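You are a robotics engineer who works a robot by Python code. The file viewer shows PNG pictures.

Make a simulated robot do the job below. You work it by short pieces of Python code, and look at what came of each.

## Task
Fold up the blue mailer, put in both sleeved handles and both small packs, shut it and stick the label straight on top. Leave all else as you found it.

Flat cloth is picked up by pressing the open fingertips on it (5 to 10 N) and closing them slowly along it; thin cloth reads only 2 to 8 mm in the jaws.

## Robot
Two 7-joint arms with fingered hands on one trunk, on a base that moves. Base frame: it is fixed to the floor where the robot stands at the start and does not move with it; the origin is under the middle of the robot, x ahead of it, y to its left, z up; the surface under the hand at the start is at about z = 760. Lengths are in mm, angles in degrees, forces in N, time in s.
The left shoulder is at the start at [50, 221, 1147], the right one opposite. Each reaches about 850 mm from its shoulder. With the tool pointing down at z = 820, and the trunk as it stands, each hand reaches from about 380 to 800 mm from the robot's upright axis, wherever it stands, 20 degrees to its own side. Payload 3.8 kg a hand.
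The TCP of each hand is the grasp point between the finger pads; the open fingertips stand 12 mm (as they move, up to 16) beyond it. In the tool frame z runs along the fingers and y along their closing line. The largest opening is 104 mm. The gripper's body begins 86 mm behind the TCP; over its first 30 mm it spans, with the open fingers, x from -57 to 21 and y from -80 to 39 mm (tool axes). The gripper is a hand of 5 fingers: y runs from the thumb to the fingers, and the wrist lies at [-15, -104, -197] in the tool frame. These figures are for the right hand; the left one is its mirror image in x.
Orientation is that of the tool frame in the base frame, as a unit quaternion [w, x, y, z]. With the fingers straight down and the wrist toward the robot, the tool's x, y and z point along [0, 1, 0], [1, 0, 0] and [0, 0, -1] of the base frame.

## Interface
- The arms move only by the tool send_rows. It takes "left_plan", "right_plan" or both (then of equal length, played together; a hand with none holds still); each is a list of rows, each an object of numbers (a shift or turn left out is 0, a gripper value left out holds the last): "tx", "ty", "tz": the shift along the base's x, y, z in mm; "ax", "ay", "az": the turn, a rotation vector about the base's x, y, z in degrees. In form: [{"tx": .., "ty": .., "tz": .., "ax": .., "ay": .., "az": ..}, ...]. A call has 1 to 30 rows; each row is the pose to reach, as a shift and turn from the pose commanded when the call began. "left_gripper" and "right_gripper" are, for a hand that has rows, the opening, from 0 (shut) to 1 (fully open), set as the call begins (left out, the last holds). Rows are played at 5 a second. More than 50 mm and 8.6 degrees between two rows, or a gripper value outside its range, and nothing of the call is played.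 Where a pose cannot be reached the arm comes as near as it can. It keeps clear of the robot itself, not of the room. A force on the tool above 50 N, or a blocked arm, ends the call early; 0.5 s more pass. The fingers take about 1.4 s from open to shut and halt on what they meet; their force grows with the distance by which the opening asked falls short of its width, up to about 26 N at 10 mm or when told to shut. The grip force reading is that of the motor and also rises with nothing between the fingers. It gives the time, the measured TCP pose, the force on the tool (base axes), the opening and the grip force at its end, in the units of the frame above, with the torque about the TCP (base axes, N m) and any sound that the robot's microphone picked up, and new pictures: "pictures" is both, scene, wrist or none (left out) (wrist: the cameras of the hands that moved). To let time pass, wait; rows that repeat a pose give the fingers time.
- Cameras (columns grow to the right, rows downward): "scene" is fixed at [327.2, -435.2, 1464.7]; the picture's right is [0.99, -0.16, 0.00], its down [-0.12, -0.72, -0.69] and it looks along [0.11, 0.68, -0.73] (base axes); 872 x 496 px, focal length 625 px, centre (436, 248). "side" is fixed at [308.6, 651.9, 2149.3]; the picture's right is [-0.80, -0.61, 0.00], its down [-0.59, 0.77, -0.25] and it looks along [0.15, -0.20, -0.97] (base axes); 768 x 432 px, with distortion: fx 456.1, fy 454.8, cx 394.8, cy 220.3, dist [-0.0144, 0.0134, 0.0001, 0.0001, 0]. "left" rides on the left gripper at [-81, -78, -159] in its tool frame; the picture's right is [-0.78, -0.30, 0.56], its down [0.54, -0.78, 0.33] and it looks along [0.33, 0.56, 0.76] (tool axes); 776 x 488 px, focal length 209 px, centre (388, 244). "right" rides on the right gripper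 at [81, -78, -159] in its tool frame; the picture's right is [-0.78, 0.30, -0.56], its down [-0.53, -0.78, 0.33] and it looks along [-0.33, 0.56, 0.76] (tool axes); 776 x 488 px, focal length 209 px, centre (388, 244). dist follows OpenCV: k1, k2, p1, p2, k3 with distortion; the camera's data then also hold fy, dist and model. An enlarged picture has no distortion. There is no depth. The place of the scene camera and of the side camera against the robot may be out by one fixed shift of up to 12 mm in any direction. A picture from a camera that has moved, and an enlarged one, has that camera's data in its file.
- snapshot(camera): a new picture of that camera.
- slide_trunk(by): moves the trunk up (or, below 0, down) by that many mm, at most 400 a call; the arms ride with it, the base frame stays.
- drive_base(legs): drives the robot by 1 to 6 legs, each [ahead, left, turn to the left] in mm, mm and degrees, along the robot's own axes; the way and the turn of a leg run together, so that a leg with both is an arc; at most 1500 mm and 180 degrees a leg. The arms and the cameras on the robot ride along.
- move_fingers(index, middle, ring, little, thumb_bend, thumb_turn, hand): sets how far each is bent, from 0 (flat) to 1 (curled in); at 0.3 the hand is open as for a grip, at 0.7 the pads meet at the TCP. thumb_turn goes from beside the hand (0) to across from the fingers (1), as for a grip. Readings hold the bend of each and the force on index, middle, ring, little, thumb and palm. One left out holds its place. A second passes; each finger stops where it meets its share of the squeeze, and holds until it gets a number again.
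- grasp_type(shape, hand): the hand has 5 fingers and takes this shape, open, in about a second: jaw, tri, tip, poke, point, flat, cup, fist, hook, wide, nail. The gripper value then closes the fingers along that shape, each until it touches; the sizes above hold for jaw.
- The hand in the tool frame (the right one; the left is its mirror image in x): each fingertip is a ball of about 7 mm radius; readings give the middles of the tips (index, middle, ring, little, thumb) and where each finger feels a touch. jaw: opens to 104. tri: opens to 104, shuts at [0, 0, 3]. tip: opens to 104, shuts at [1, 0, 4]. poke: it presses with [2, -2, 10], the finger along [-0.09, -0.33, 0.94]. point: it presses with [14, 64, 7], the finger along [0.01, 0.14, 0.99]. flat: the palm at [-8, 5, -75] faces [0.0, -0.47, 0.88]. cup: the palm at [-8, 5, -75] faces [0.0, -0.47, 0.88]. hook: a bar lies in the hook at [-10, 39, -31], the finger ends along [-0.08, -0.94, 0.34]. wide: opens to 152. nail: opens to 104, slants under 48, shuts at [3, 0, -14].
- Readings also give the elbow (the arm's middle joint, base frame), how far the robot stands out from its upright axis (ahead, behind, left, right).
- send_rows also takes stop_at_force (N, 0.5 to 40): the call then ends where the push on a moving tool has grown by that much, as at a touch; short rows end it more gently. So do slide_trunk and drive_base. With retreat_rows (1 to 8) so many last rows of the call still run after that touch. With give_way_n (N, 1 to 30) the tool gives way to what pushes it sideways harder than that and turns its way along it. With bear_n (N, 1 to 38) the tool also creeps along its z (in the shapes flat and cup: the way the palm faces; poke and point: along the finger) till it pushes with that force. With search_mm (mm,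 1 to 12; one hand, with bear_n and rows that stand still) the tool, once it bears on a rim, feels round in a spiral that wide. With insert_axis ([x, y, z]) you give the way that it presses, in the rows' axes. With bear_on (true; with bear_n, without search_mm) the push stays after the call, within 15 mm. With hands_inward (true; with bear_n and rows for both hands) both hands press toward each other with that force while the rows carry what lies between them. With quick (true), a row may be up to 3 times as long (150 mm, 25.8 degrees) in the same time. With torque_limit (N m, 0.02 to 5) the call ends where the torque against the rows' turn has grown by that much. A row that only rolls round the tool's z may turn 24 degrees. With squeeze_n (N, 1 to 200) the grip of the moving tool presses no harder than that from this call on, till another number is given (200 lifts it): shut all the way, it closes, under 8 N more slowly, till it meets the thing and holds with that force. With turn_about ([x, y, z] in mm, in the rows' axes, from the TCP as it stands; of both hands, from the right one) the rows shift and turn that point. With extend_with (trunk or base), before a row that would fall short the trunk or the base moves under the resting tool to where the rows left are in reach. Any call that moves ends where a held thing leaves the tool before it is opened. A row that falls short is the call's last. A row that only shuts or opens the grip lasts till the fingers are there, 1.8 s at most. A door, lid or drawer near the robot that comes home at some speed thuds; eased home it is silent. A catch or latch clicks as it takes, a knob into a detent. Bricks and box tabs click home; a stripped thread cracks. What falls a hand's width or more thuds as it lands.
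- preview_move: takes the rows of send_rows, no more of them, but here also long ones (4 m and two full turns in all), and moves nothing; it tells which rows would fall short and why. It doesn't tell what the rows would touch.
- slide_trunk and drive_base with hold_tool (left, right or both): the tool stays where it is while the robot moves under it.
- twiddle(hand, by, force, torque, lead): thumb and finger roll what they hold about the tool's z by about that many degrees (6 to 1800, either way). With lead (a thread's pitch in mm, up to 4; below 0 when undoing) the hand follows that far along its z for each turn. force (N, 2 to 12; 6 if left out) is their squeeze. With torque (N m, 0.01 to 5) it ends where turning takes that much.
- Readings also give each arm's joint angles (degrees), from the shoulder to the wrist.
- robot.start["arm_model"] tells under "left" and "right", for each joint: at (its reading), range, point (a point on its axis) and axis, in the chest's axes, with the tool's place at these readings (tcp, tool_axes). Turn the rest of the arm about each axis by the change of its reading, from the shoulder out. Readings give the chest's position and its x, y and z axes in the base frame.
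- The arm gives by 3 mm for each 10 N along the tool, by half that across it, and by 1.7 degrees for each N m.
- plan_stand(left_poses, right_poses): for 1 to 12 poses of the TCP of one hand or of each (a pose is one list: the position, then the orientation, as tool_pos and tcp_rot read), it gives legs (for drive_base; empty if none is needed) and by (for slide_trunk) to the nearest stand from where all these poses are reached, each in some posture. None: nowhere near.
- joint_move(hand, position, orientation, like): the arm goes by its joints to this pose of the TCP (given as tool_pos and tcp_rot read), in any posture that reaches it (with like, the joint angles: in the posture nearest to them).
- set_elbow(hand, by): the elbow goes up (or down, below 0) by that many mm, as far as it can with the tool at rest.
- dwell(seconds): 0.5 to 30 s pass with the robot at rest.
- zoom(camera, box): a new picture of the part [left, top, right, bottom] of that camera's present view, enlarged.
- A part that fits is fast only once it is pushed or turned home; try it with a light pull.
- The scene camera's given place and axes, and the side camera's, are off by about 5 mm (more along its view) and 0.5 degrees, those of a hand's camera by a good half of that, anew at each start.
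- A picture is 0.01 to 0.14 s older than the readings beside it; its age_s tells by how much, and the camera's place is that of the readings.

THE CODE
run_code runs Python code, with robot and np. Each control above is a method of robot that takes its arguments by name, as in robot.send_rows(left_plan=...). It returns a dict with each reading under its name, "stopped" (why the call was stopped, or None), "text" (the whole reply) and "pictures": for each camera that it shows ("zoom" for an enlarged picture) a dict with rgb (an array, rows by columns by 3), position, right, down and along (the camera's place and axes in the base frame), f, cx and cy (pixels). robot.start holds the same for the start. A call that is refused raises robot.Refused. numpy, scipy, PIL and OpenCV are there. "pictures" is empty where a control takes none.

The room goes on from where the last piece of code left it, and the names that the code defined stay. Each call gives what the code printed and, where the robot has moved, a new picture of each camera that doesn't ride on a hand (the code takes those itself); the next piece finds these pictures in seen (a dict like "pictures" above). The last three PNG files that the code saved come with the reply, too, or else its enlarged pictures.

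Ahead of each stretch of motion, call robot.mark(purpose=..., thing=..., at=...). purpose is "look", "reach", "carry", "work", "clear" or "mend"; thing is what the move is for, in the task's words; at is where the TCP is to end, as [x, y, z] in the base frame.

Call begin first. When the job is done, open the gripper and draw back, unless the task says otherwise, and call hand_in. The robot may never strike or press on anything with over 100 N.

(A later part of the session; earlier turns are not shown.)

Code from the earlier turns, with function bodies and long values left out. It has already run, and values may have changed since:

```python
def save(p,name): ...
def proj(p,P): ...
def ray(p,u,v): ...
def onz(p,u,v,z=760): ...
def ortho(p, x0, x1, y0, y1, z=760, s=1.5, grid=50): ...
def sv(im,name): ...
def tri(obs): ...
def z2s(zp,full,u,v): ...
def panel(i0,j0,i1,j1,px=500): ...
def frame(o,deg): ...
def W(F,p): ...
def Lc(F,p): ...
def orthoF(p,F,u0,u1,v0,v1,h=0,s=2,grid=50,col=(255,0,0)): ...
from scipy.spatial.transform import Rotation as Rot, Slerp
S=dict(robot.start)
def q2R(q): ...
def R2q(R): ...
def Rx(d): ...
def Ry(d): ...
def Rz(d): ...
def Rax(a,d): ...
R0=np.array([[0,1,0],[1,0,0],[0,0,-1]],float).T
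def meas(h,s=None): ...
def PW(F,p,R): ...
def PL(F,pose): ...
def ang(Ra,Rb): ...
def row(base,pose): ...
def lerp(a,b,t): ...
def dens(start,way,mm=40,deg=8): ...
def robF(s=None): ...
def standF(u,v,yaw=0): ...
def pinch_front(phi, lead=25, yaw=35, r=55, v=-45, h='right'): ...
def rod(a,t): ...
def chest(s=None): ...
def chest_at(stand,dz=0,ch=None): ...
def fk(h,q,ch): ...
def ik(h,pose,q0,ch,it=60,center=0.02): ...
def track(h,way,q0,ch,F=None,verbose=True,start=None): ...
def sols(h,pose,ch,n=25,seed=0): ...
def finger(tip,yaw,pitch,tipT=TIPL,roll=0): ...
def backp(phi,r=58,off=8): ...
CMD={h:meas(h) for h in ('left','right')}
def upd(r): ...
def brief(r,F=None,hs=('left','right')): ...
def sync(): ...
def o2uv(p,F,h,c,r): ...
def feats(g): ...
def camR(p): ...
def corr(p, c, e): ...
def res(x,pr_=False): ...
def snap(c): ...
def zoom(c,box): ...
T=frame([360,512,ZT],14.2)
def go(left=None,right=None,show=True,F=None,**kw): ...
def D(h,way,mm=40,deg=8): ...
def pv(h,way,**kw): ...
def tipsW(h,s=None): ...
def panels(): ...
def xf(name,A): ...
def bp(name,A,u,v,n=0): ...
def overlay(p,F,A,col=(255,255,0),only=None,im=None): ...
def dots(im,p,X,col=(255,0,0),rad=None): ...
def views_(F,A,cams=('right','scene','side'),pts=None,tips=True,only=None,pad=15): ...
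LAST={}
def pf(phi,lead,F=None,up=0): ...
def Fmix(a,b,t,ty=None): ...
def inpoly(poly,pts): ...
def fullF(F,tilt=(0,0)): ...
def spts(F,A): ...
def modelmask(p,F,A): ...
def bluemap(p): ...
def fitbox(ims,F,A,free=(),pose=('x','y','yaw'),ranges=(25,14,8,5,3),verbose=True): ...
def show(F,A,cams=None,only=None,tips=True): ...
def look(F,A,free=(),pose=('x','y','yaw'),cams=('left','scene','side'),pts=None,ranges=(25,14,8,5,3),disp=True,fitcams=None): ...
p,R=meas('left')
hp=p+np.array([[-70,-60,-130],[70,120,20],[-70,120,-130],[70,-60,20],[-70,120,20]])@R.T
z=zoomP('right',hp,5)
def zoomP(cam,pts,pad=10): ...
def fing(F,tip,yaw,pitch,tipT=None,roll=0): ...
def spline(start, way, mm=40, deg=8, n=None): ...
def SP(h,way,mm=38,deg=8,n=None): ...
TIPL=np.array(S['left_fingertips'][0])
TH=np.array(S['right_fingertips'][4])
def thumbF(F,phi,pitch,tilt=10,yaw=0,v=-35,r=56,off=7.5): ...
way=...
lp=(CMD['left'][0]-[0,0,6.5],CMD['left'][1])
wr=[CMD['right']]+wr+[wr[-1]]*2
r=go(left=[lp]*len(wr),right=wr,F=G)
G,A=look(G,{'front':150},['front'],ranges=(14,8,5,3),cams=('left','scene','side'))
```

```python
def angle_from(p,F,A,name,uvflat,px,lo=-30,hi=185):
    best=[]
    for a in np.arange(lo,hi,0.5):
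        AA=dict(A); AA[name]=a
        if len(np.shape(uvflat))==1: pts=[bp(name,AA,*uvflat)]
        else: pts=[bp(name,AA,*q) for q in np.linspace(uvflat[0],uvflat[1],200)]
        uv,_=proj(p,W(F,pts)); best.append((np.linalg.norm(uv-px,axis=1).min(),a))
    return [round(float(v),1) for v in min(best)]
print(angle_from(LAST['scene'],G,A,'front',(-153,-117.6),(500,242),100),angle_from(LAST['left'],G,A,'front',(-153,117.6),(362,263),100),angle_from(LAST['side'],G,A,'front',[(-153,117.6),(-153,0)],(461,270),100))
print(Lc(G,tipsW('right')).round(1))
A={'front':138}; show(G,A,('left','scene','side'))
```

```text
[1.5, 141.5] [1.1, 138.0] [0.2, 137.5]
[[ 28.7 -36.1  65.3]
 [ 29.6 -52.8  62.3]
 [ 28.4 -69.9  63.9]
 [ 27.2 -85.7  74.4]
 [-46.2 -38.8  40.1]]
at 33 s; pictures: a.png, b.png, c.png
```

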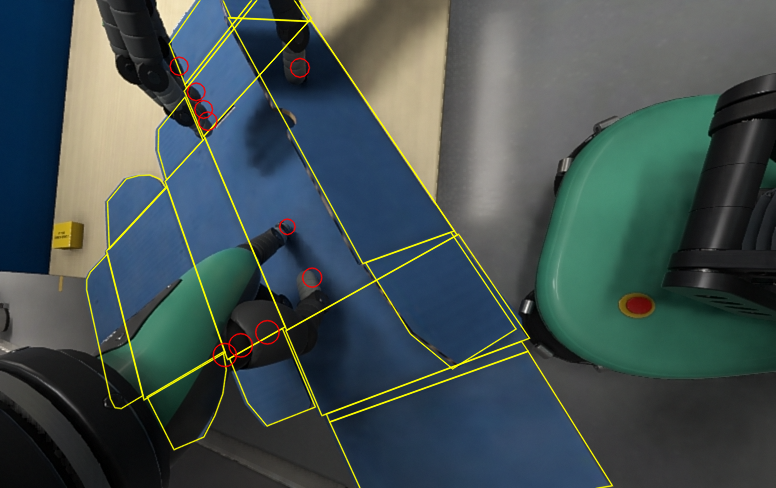

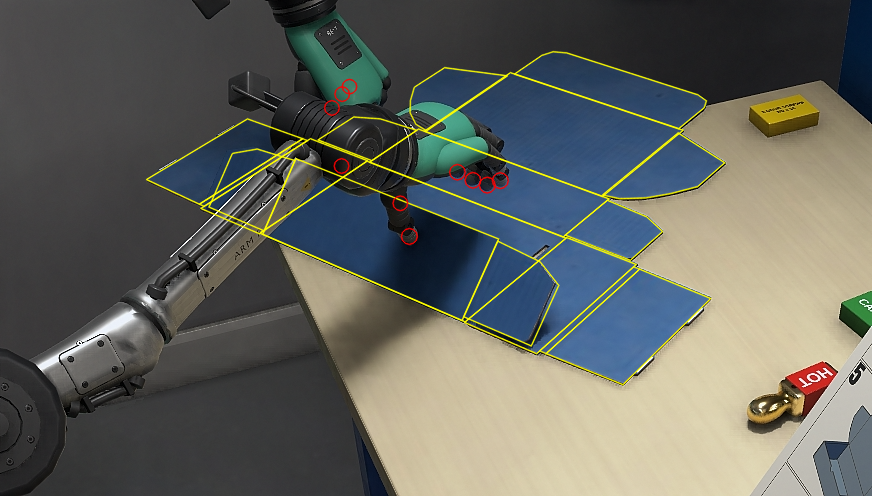

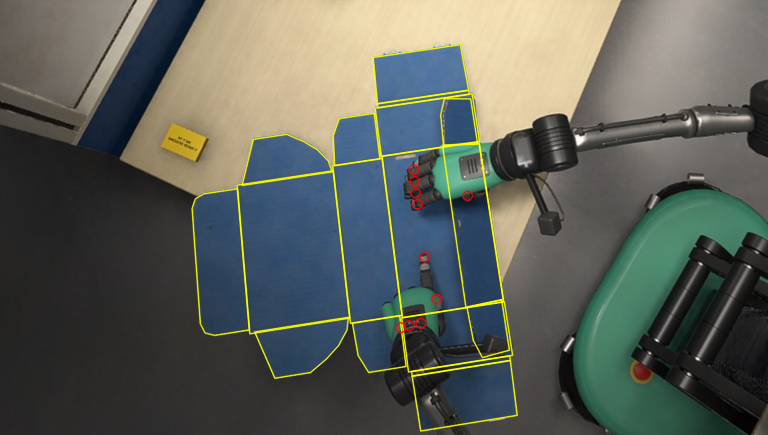

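```python
r=upd(robot.dwell(seconds=3)); brief(r,G)
way=[thumbF(G,125,74,v=-38,r=52),thumbF(G,100,78,r=54),thumbF(G,75,82,r=56),thumbF(G,50,86,r=60,off=14)]
wr=SP('right',way,14,6)
robot.mark(purpose='clear',thing='front wall of the blue mailer',at=wr[-1][0].round().tolist())
r=go(right=wr+[wr[-1]]*2,F=G)
G,A=look(G,{'front':70},['front'],ranges=(25,14,8,5,3),cams=('left','scene','side'))
```

```text
t 35.8 stopped: None
  left p [ 38.9 140.3  11.9] err 3.8 1.6 F [3.3 2.4 5.3] w 55.9 ff [5.2, 0.0, 0.0, 0.1, 0.0, 0.0] q [34, 41, -27, 95, 54, -85, -21]
  right p [ -4.4 -39.3  51.7] err 2.4 0.1 F [-2.3 -0.5  3.4] w 64.3 ff [0.0, 0.0, 0.0, 0.0, 4.1, 0.0] q [44, 10, -45, 82, 39, -45, 3]
  * left_mean force : [0.63, 0.5, 7.26]
  * left_touch : [[-17.3, 102.6, -26.3], None, None, None, None]
  * right_mean force : [-1.61, -2.11, 4.11]
  * right_touch : [None, None, None, None, [0.4, -37.2, 8.6]]
t 38.1 stopped: None
  left p [ 37.6 139.8   9.9] err 1.6 1.0 F [1.3 0.3 3.4] w 60.2 ff [2.7, 0.0, 0.0, 0.0, 0.0, 0.0] q [34, 41, -27, 95, 53, -86, -21]
  right p [-87.2 -35.3  43.7] err 0.7 0.2 F [ 0.7 -0.2  0.2] w 63.1 ff [0.0, 0.0, 0.0, 0.0, 0.0, 0.0] q [42, 18, -46, 95, 42, -64, 8]
  * left_mean force : [-0.99, 0.25, 6.05]
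  * left_touch : [[-10.5, 106.5, -32.1], None, None, None, None]
  * right_mean force : [-0.38, 0.03, -0.08]
  * right joints allow a turn about the tool's z of : [110.0, -100.0]
fit T [ 4.310e+01  1.395e+02 -1.000e-01] yaw 35.0 {'front': 73.4} n 657 med 0.78 inl 0.58
at 38 s; pictures: scene, side, a.png, b.png, c.png
```

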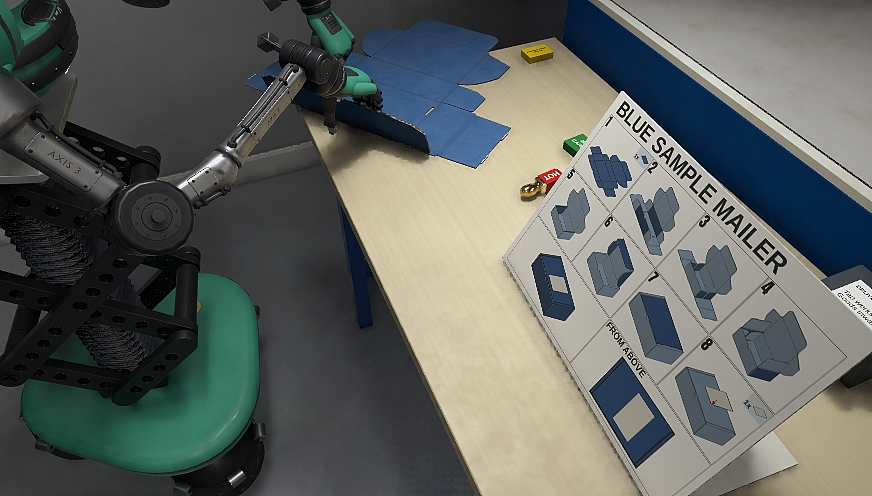

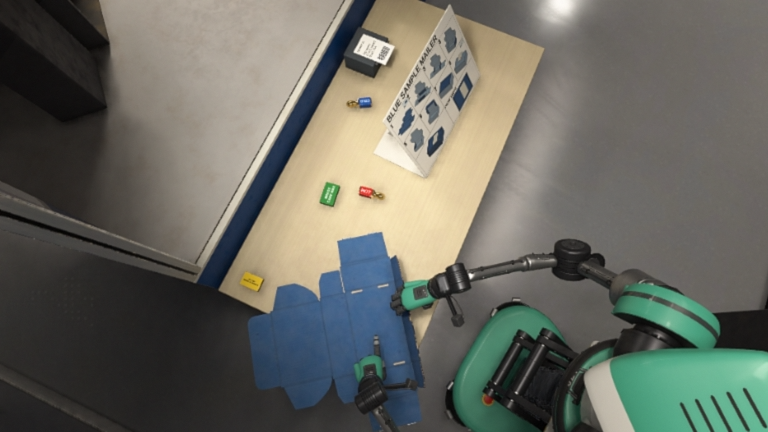

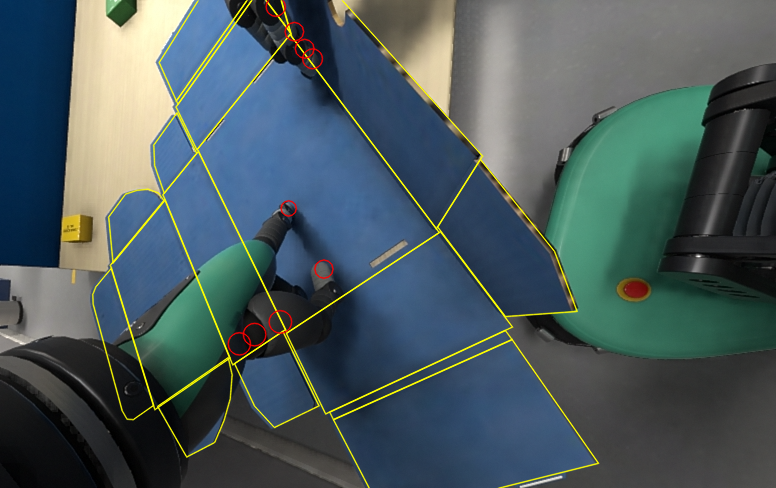

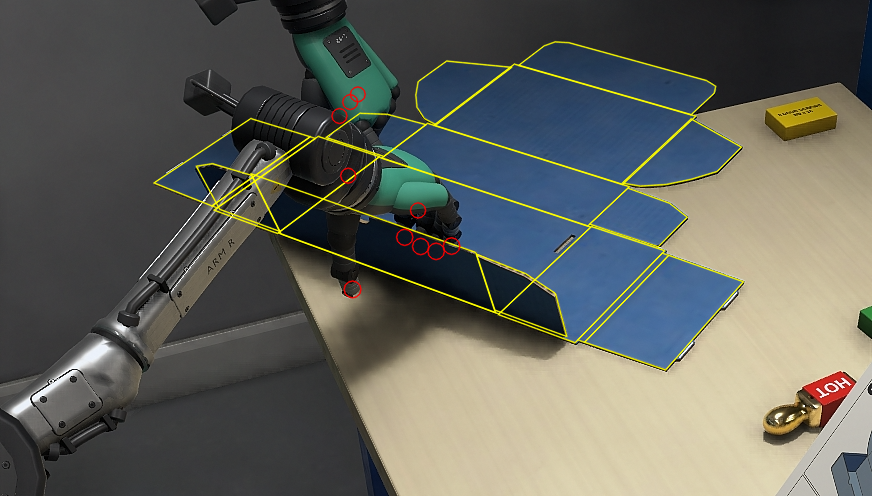

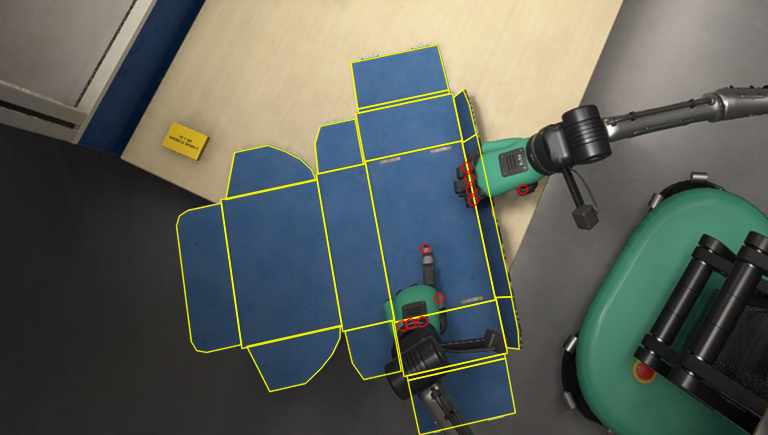

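```python
MID=np.array([-10.7,58.8,4.0])
def holdR(F,u,v,h,pitch=94,yaw=0):
    R=Rz(yaw)@Ry(pitch-90)@R0
    return PW(F,np.array([u,v,h])-R@MID,R)
wr=SP('right',[holdR(G,-25,-32,40,90),holdR(G,-12,-22,14)],14,6)
robot.mark(purpose='reach',thing='floor of the blue mailer',at=wr[-1][0].round().tolist())
r=go(right=wr+[wr[-1]],right_gripper=1.0,F=G); print(Lc(G,tipsW('right')).round(1))
r=go(right=[holdR(G,-12,-22,7),holdR(G,-12,-22,2)],stop_at_force=7,F=G); print(Lc(G,tipsW('right')).round(1))
G,A=look(G,{'front':80},['front'],ranges=(14,8,5,3),cams=('left','scene','side'))
```

```text
t 40.8 stopped: None
  left p [ 22.5 134.4  13.3] err 6.2 2.1 F [ 2.6 -2.5  8.4] w 53.6 ff [8.4, 0.0, 0.0, 0.1, 0.0, 0.0] q [34, 41, -27, 95, 54, -85, -21]
  right p [-70.5 -10.2  20.4] err 2.0 0.2 F [ 0.2 -0.2  0.7] w 99.1 ff [0.0, 0.0, 0.0, 0.0, 0.2, 0.0] q [51, 6, -54, 80, 34, -69, 7]
  * left_touch : [[-10.2, 100.7, -23.2], None, None, None, None]
  * right joints allow a turn about the tool's z of : [80.0, -70.0]
[[ -11.7   -4.3   14. ]
 [ -12.   -21.6   12.4]
 [ -11.5  -38.8   16.3]
 [ -15.7  -53.6   33.8]
 [-129.9  -10.1   22.1]]
t 42.0 stopped: stopped in row 2 (right hand): the force on the tool changed by as much as was asked; the commanded pose now lies on the row's line, as far along as the tool got
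  left p [ 21.8 134.6  14.5] err 7.0 2.3 F [ 0.  -2.3  6.1] w 54.2 ff [5.8, 0.1, 0.1, 0.0, 0.0, 0.0] q [34, 41, -26, 96, 54, -85, -21]
  right p [-68.   -9.8  17.6] err 0.0 0.0 F [0.1 1.  1.2] w 104.1 ff [0.0, 1.5, 0.0, 0.0, 0.6, 0.1] q [51, 6, -54, 79, 33, -68, 7]
  * left_touch : [[-5.9, 99.7, -23.5], None, None, None, None]
  * right_touch : [None, [-8.1, 62.9, 11.1], None, None, [0.8, -30.1, -54.8]]
  * right joints allow a turn about the tool's z of : [80.0, -70.0]
  * stopped in row 2 (right hand) : the force on the tool changed by as much as was asked; the commanded pose now lies on the row's line, as far along as the tool got
[[  -9.2   -4.    11.6]
 [  -8.1  -20.7    9.8]
 [  -9.   -38.5   14.2]
 [ -12.3  -52.9   32.3]
 [-128.4  -10.    19.7]]
fit T [ 4.460e+01  1.454e+02 -1.000e-01] yaw 34.6 {'front': 76.0} n 664 med 0.75 inl 0.71
at 42 s; pictures: scene, side, a.png, b.png, c.png
```

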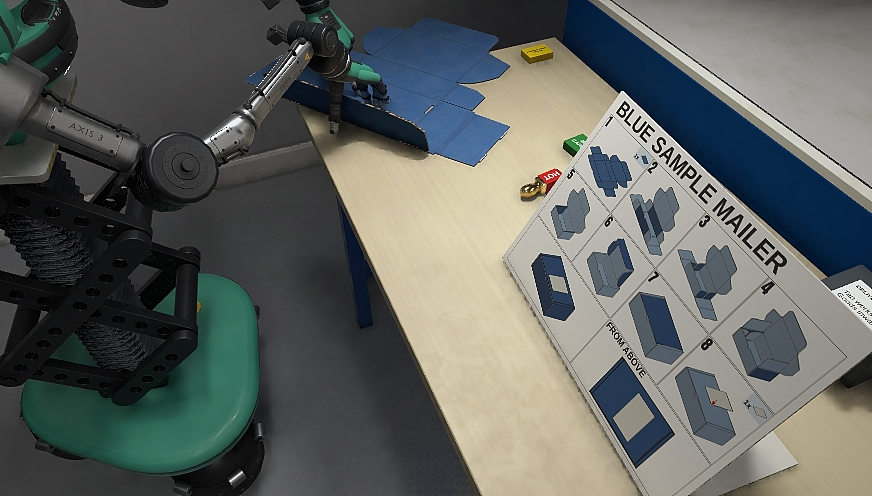

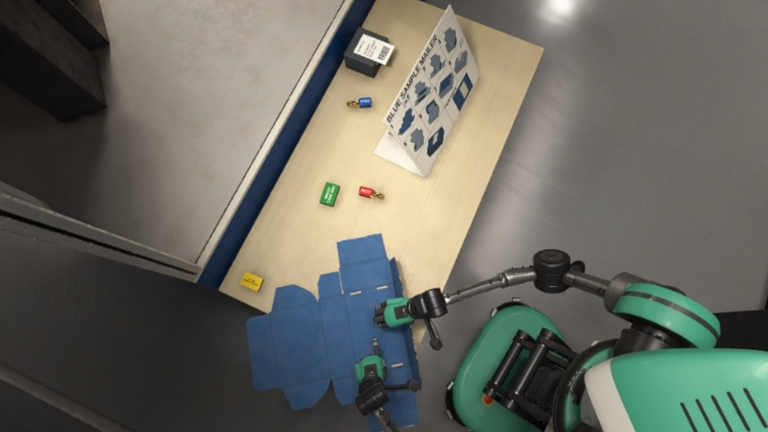

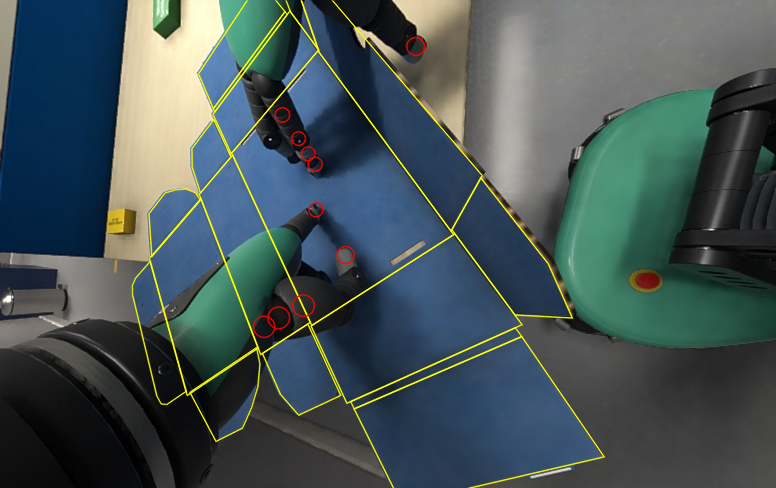

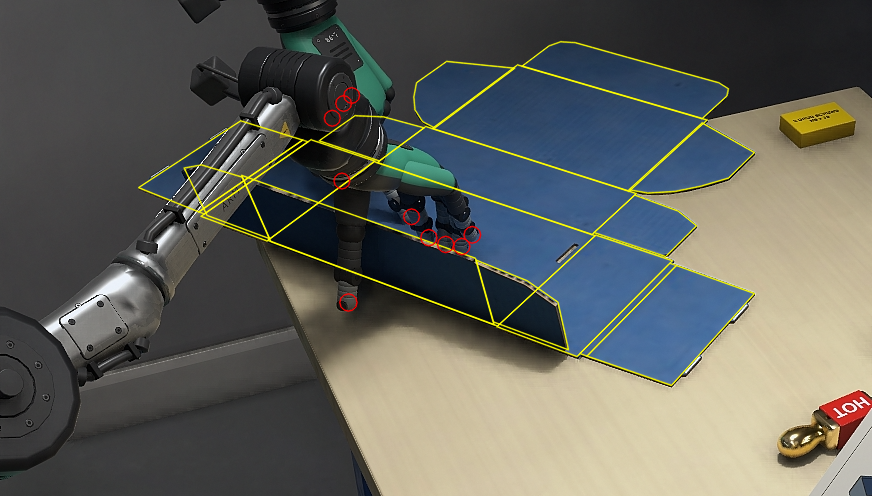

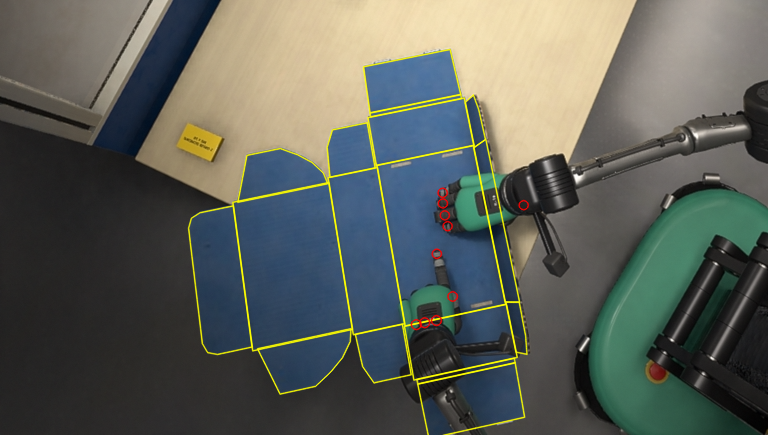

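```python
TIPL=np.array([-11.4,98.4,-26.5])
G3=frame(W(T,[16,107,0]),G['deg'])
p0,Rr=CMD['right']; d=G3['o']-G['o']; d[2]=0
dn=np.array([0,0,-5.0])
wr=[(p0+dn*0.6,Rr),(p0+dn,Rr),(p0+dn,Rr)]+[(p0+dn+d*(0.5-0.5*np.cos(np.pi*t)),Rr) for t in np.linspace(0,1,8)[1:]]
wl=SP('left',[fing(G,[20,50,45],-87,45),fing(G3,[137,222,50],-90,8)],n=10)
robot.mark(purpose='reach',thing='back wall of the blue mailer',at=fing(G3,[139,92,-14],-92,-6)[0].round().tolist())
r=go(left=wl,right=wr,F=G3); print(Lc(G3,tipsW('right')).round(1))
G,A=look(G3,{'front':77},['front'],cams=('left','scene','side'))
```

```text
t 44.5 stopped: None
  left p [149.8 301.9  -5.9] err 4.6 1.4 F [ 0.5 -0.4  0.6] w 50.6 ff [0.0, 0.1, 0.0, 0.1, 0.0, 0.1] q [-3, 42, 21, 83, 100, -68, -78]
  right p [-71.7 -16.1  14.9] err 3.0 0.5 F [ 2.4 -0.2  6.1] w 103.9 ff [0.0, 5.5, 0.1, 0.0, 0.0, 0.0] q [46, 15, -52, 91, 34, -69, 7]
  * right_touch : [None, [-9.3, 62.0, 10.9], None, None, None]
  * left joints allow a turn about the tool's z of : [120.0, -290.0]
  * right joints allow a turn about the tool's z of : [100.0, -90.0]
[[ -12.9   -9.6    9.5]
 [ -12.9  -26.6    7.6]
 [ -12.4  -44.1   12. ]
 [ -15.7  -58.6   30. ]
 [-132.1  -16.9   16.6]]
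fit T [ 44.3 145.1   0. ] yaw 34.6 {'front': 66.5} n 621 med 0.73 inl 0.79
at 45 s; pictures: scene, side, a.png, b.png, c.png
```

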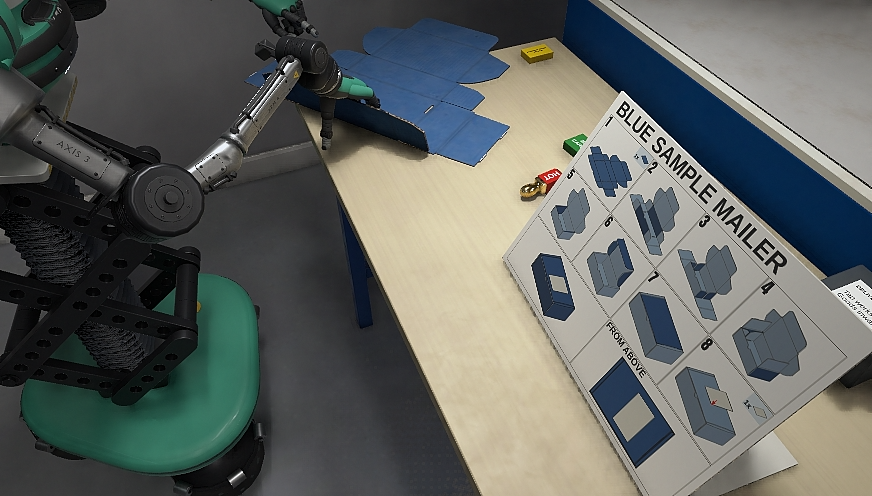

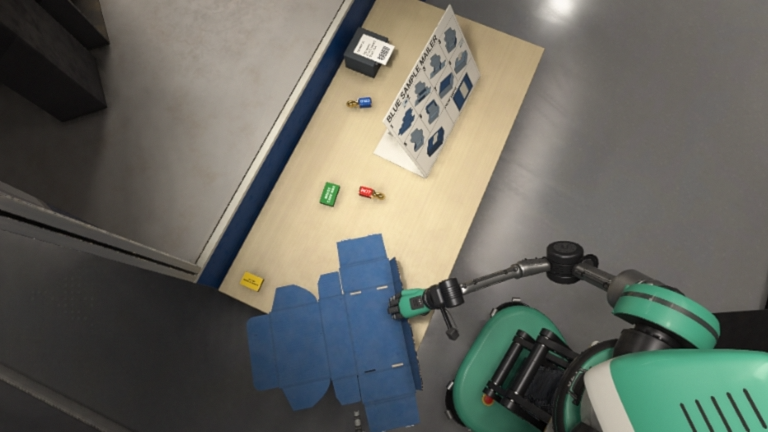

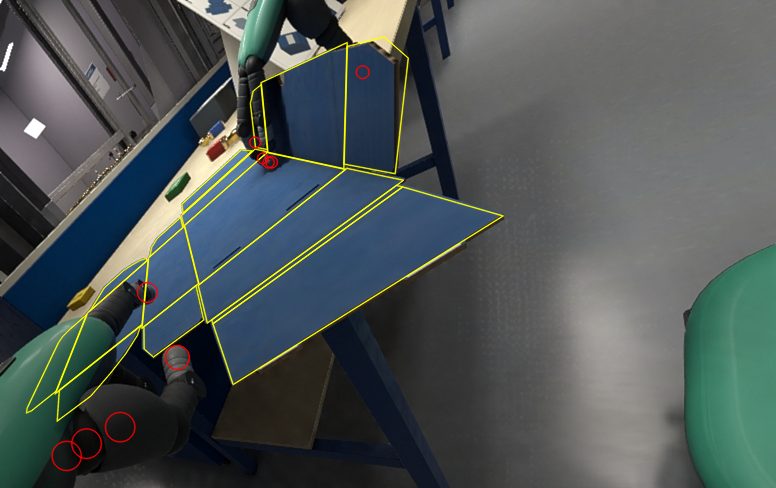

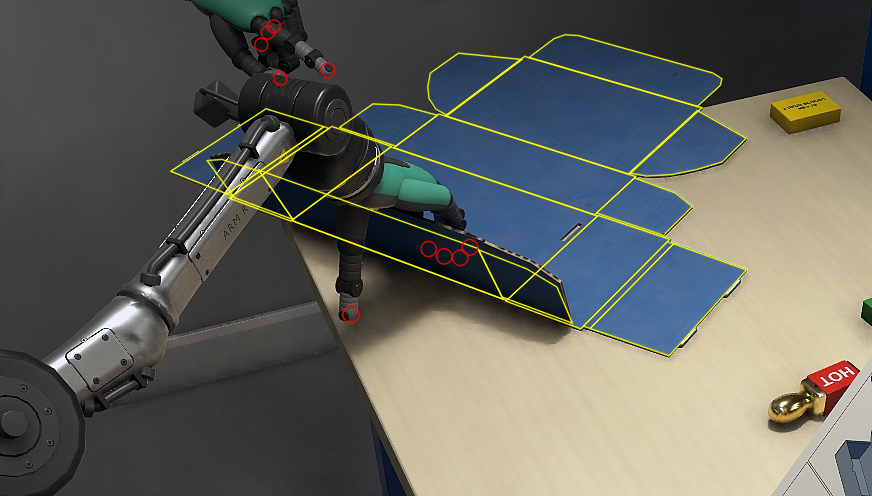

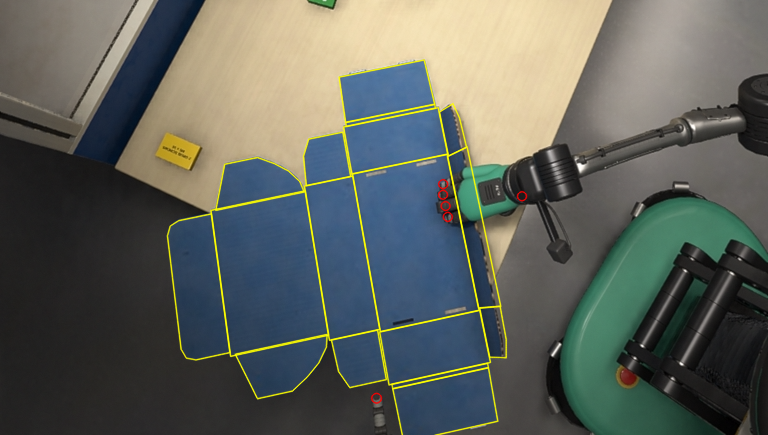

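```python
A={'front':73}
def backp(phi,r=62,off=8,v=95):
    a=np.radians(phi); return [76.5+r*np.cos(a)+off*np.sin(a),v,1+r*np.sin(a)-off*np.cos(a)]
app=[fing(G,[142,222,35],-90,6),fing(G,[142,212,-17],-90,-3),fing(G,[139,95,-15],-90,-5)]
lift=[fing(G,backp(f),y,p) for f,y,p in ((0,-90,-5),(20,-92,-3),(45,-96,0),(70,-99,4),(90,-100,8),(110,-100,14),(132,-98,20))]
print(chest()[0],Lc(T,chest()[0]))
track('left',app+lift,S['left_joint angles'],chest()); pv('left',app+lift)
```

```text
[-182.5  472.  1152.1] [-535.73639775   94.30144284  390.1       ]
[ 11  43  16  62 100 -74 -89] err 0 0 worst 0 elbow [-383.  501.  180.] wrist [-87. 631. 117.]
[  27   37   15   33  101  -79 -110] err 0 0 worst 0 elbow [-328.  465.  176.] wrist [-87. 631.  25.]
[  36   27   13   31   94  -71 -108] err 0 0 worst 0 elbow [-289.  416.  171.] wrist [-23. 534.  18.]
[  34   27   13   36   93  -71 -105] err 0 0 worst 0 elbow [-298.  417.  165.] wrist [-24. 534.  26.]
[ 32  28  12  44  92 -72 -99] err 0 0 worst 0 elbow [-306.  425.  164.] wrist [-16. 536.  57.]
[ 30  31  10  52  90 -75 -92] err 0 0 worst 0 elbow [-313.  435.  165.] wrist [ -7. 535.  95.]
[ 26  33   8  63  89 -76 -84] err 0 0 worst 0 elbow [-328.  448.  164.] wrist [-10. 524. 130.]
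[ 21  36   7  73  87 -76 -77] err 0 0 worst 0 elbow [-346.  461.  163.] wrist [-20. 509. 154.]
[ 17  39   5  83  84 -74 -68] err 0 0 worst 0 elbow [-362.  477.  167.] wrist [-33. 486. 179.]
[ 12  42   4  92  79 -72 -58] err 0 0 worst 0 elbow [-380.  491.  172.] wrist [-53. 459. 193.]
every row is in reach
at 45 s; pictures: scene, side
```

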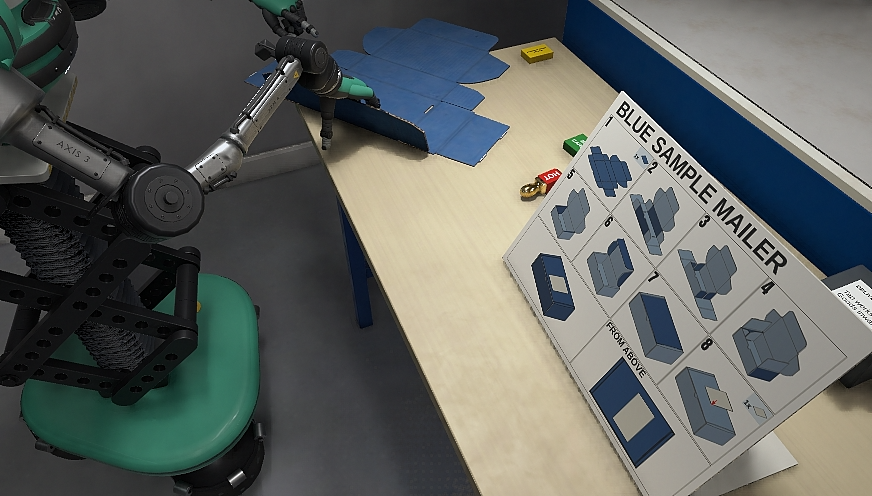

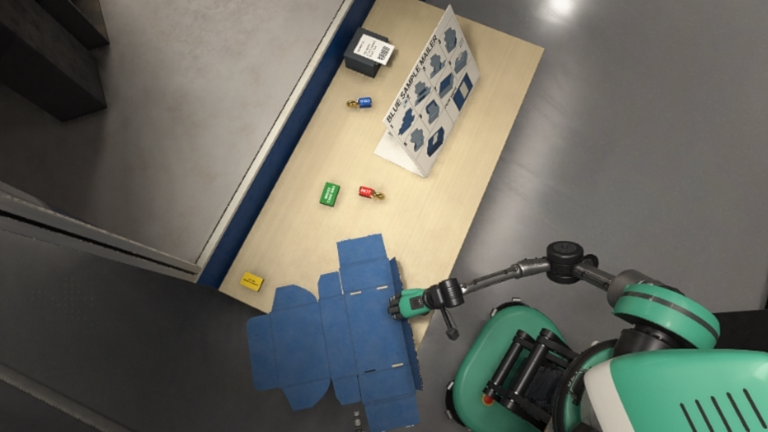

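```python
wl=SP('left',app,26,6)
wr=SP('right',[holdR(G,-52,-40,14),holdR(G,-16,-22,15),holdR(G,-12,-20,6),holdR(G,-12,-20,0)],n=len(wl)-1)
r=go(left=wl+[wl[-1]],right=wr+[wr[-1]]*2,F=G); print(Lc(G,tipsW('right')).round(1)); print(Lc(G,tipsW('left')).round(1))
G,A=look(G,{'front':77},[],cams=('left','right','side'),ranges=(8,5,3))
```

```text
t 48.0 stopped: None
  left p [152.  163.8 -88.2] err 3.2 1.0 F [-0.2 -1.  -1.9] w 51.2 ff [1.6, 0.0, 0.0, 0.0, 0.1, 0.1] q [38, 29, 9, 27, 99, -72, -111]
  right p [-70.6 -10.1  15. ] err 7.0 1.8 F [-5.7 -2.1 16.3] w 103.8 ff [0.0, 15.2, 0.1, 0.0, 0.1, 0.1] q [50, 6, -54, 80, 32, -67, 8]
  * left_touch : [[-12.2, 72.8, -62.2], None, None, None, None]
  * right_touch : [None, [-9.3, 61.8, 10.6], None, None, None]
  * left joints allow a turn about the tool's z of : [0.0, -50.0]
  * right joints allow a turn about the tool's z of : [80.0, -60.0]
[[ -11.6   -4.5   10.4]
 [ -11.8  -21.5    8.6]
 [ -11.6  -39.    12.9]
 [ -12.9  -53.    32. ]
 [-131.   -10.1   15.8]]
[[138.9  97.7 -12.1]
 [161.3 201.3 -45.7]
 [177.7 206.3 -41.2]
 [189.6 208.1 -39.9]
 [134.1 153.6 -48.5]]
fit T [ 43.8 145.3   0. ] yaw 34.7 {} n 398 med 1.18 inl 0.51
at 48 s; pictures: scene, side, a.png, b.png, c.png
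```

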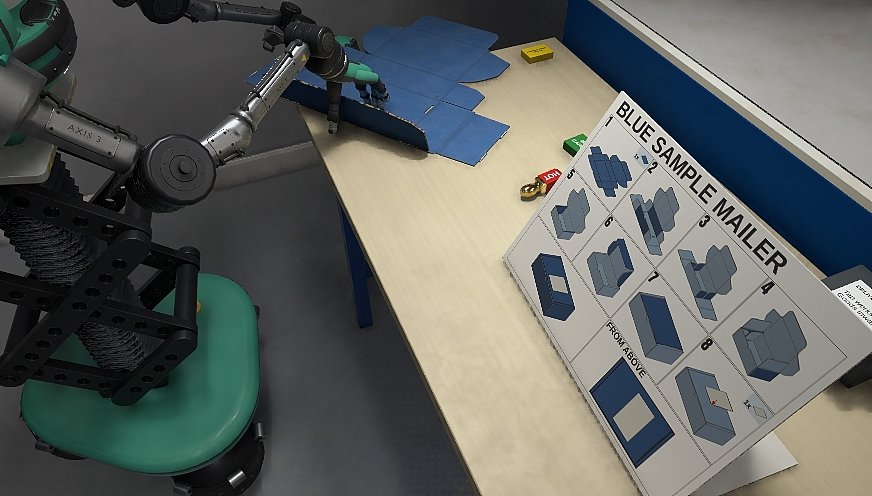

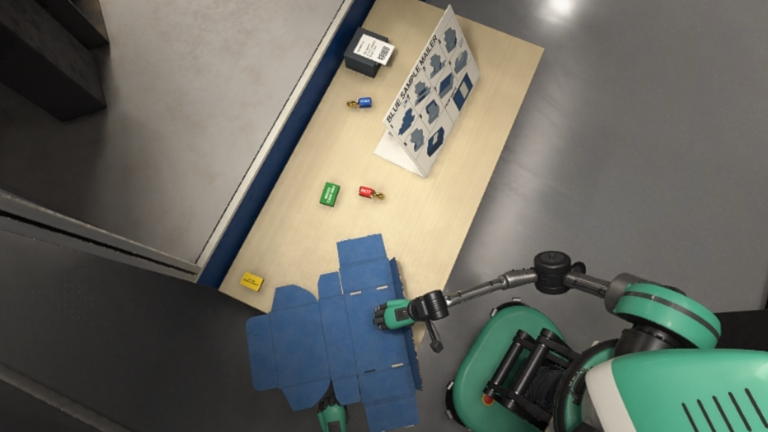

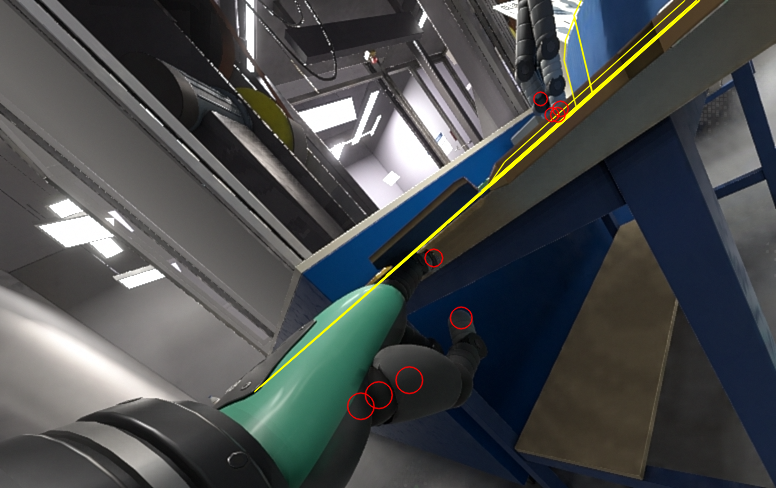

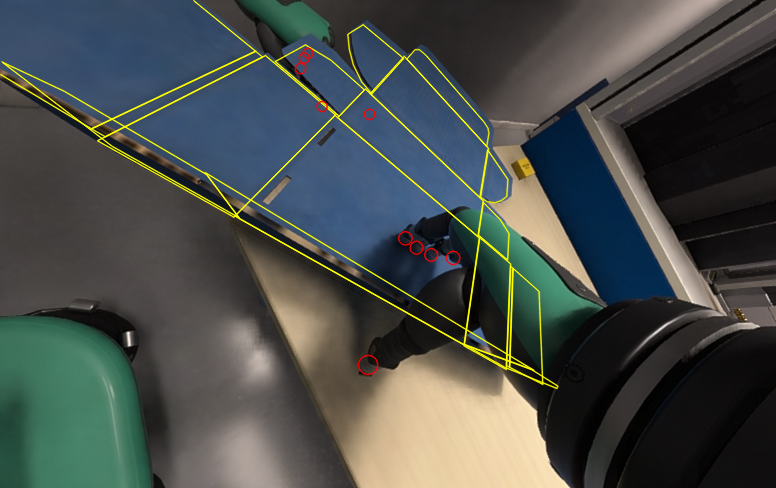

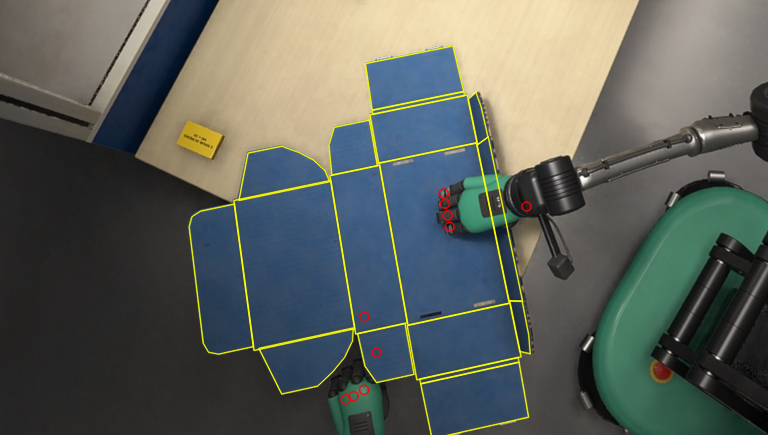

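```python
lift=[fing(G,backp(f,v=v),y,p) for f,y,p,v in ((3,-90,-5,84),(20,-92,-6,78),(45,-96,-3,78),(70,-99,3,80),(95,-100,8,82))]
wl=SP('left',lift,9,5); pv('left',wl)
robot.mark(purpose='work',thing='back wall of the blue mailer',at=fing(G,backp(132),-98,20)[0].round().tolist())
r=go(left=wl+[wl[-1]]*2,F=G); print(Lc(G,tipsW('left')).round(1),S['left_ft_torque'])
BOXP=[[-160,-290,0],[-160,290,0],[120,-290,0],[120,290,0],[80,-180,300],[80,180,300],[-100,0,220]]
G,A=look(G,{'front':77,'back':95},['back','lid','tuck'],cams=('left','scene','side'),pts=BOXP)
```

```text
every row is in reach
t 51.7 stopped: None
  left p [105.7 163.6   6.2] err 2.1 1.3 F [ 3.7  0.7 -1.1] w 52.9 ff [2.5, 0.0, 0.1, 0.0, 0.0, 0.0] q [21, 38, 2, 73, 92, -71, -75]
  right p [-69.   -7.7  16. ] err 8.2 1.6 F [-3.2  1.5 15. ] w 103.8 ff [0.1, 14.6, 0.1, 0.0, 0.0, 0.1] q [50, 6, -54, 80, 32, -66, 7]
  * left_mean force : [2.29, 1.91, -1.26]
  * left_touch : [[-20.2, 104.6, -27.6], None, None, None, None]
  * right_mean force : [-2.43, -1.36, 14.83]
  * right_touch : [None, [-9.6, 62.1, 12.4], None, None, None]
  * left joints allow a turn about the tool's z of : [100.0, -270.0]
[[ 78.3  84.1  66.7]
 [119.5 188.4  56.1]
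 [136.3 189.6  61.5]
 [148.3 189.2  63.1]
 [ 85.3 147.5  42.6]] [-0.03, 0.1, 0.21]
fit T [ 40.4 145.4   0. ] yaw 36.4 {'back': 88.2, 'lid': 6.8, 'tuck': 0.5} n 519 med 0.78 inl 0.58
at 52 s; pictures: scene, side, a.png, b.png, c.png
```

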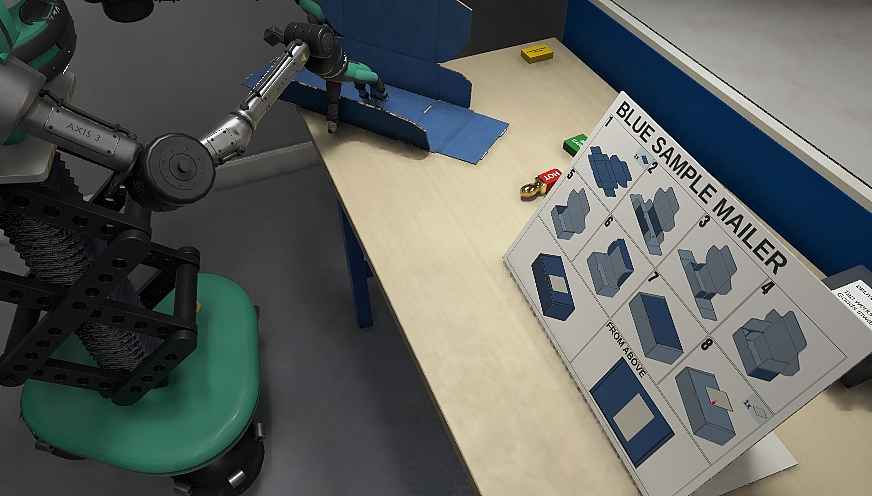

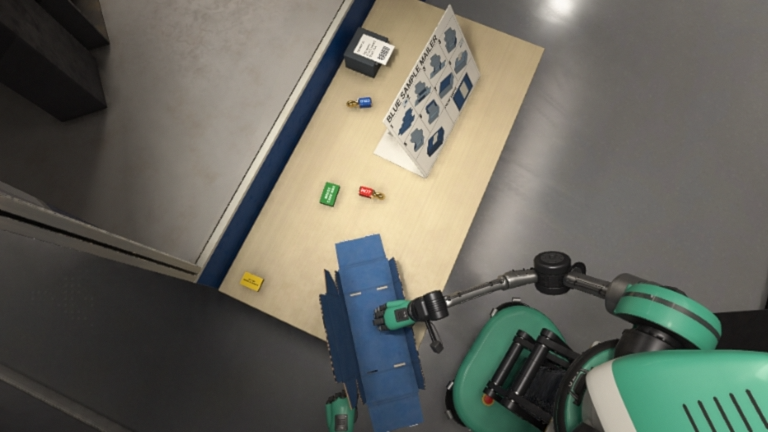

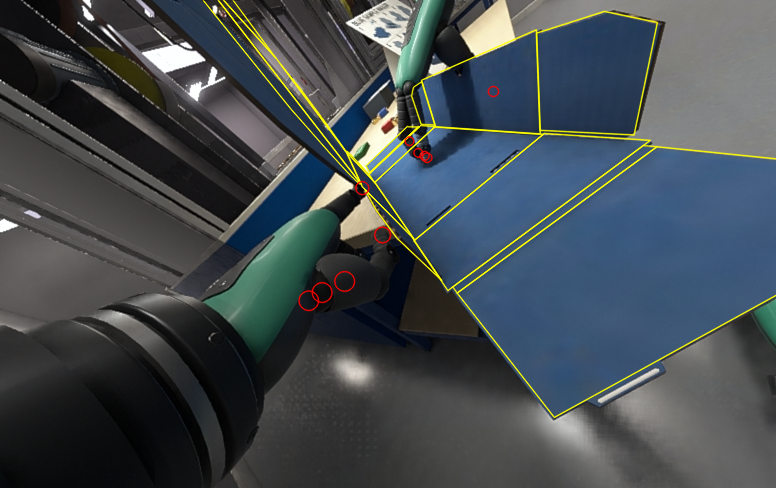

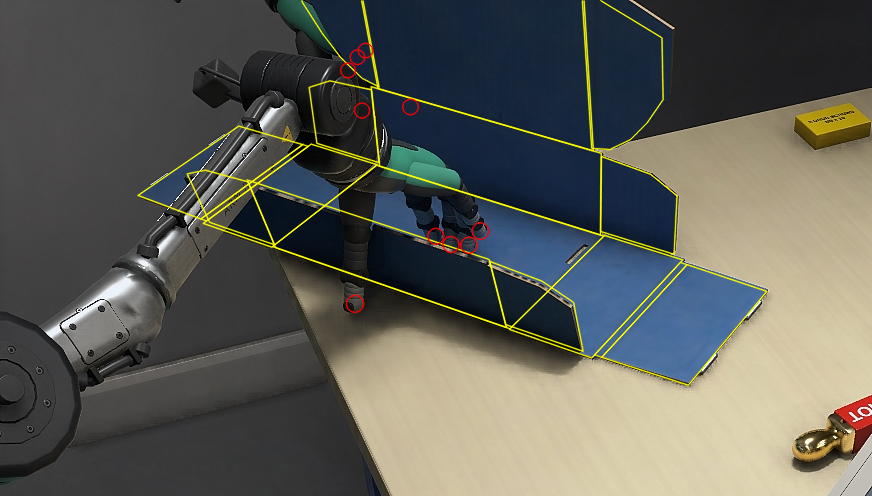

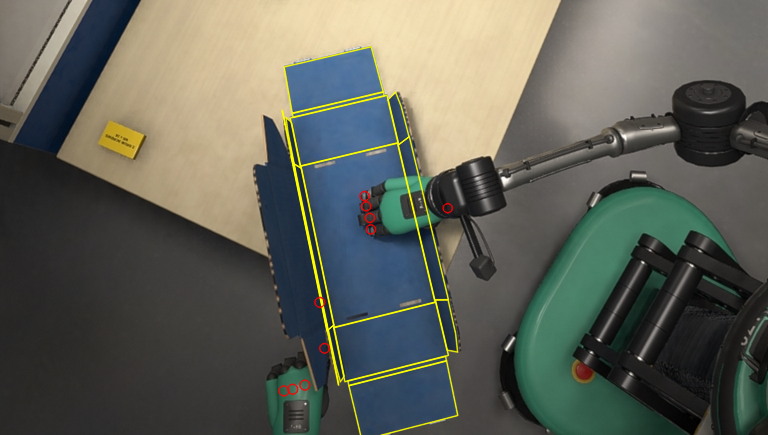

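```python
lift=[fing(G,backp(f,v=v,r=63),y,p) for f,y,p,v in ((105,-100,13,80),(120,-99,18,78),(133,-98,22,76))]
wl=SP('left',lift,9,5)
r=go(left=wl+[wl[-1]]*2,F=G); print(Lc(G,tipsW('left')).round(1),S['left_ft_torque'])
for s in (1,2,1):
    r=upd(robot.dwell(seconds=s)); print((np.array(r['left_mean force'])@G['R']).round(2),(np.array(r['right_mean force'])@G['R']).round(2),Lc(G,tipsW('left'))[0].round(1),S['left_finger forces'],S['right_finger forces'])
G,A=look(G,{'front':77,'back':128},['back'],cams=('left','scene','side'),pts=BOXP,ranges=(14,8,5,3))
```

```text
t 53.9 stopped: None
  left p [ 66.1 169.3  18.3] err 3.3 1.4 F [4.1 1.7 1.8] w 50.5 ff [0.0, 0.0, 0.0, 0.0, 4.1, 0.0] q [12, 44, 0, 95, 78, -68, -52]
  right p [-67.6  -8.4  16. ] err 8.0 1.8 F [-4.3  1.6 15.1] w 104.0 ff [0.1, 15.9, 0.1, 0.0, 0.3, 0.0] q [50, 6, -54, 80, 32, -66, 7]
  * left_mean force : [2.0, 3.53, 0.8]
  * left_touch : [None, None, None, None, [-21.5, 36.4, -20.9]]
  * right_mean force : [-4.18, -3.41, 15.71]
  * right_touch : [None, [-7.2, 61.5, 12.2], None, None, [11.3, -34.2, -52.1]]
  * left joints allow a turn about the tool's z of : [140.0, -270.0]
[[ 42.7  78.6  53.7]
 [ 77.  182.4  73.1]
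 [ 93.5 182.7  79.5]
 [105.4 182.2  81.4]
 [ 45.2 144.4  48.8]] [-0.14, 0.04, 0.11]
[3.84 0.91 0.86] [-5.59  1.37 15.24] [42.7 78.6 53.7] [0.0, 0.1, 0.0, 0.0, 3.7, 0.1] [0.0, 14.9, 0.0, 0.0, 0.5, 0.0]
[3.74 0.76 1.08] [-5.83  1.51 15.73] [42.4 78.5 53.8] [0.0, 0.0, 0.1, 0.0, 3.5, 0.0] [0.0, 15.7, 0.0, 0.0, 0.2, 0.1]
[3.54 0.64 0.99] [-6.25  1.45 16.11] [42.3 78.5 53.8] [0.0, 0.0, 0.0, 0.0, 3.4, 0.0] [0.0, 15.7, 0.1, 0.0, 0.2, 0.0]
fit T [ 41.  144.9   0. ] yaw 36.4 {'back': 128.8} n 609 med 0.82 inl 0.58
at 58 s; pictures: scene, side, a.png, b.png, c.png
```

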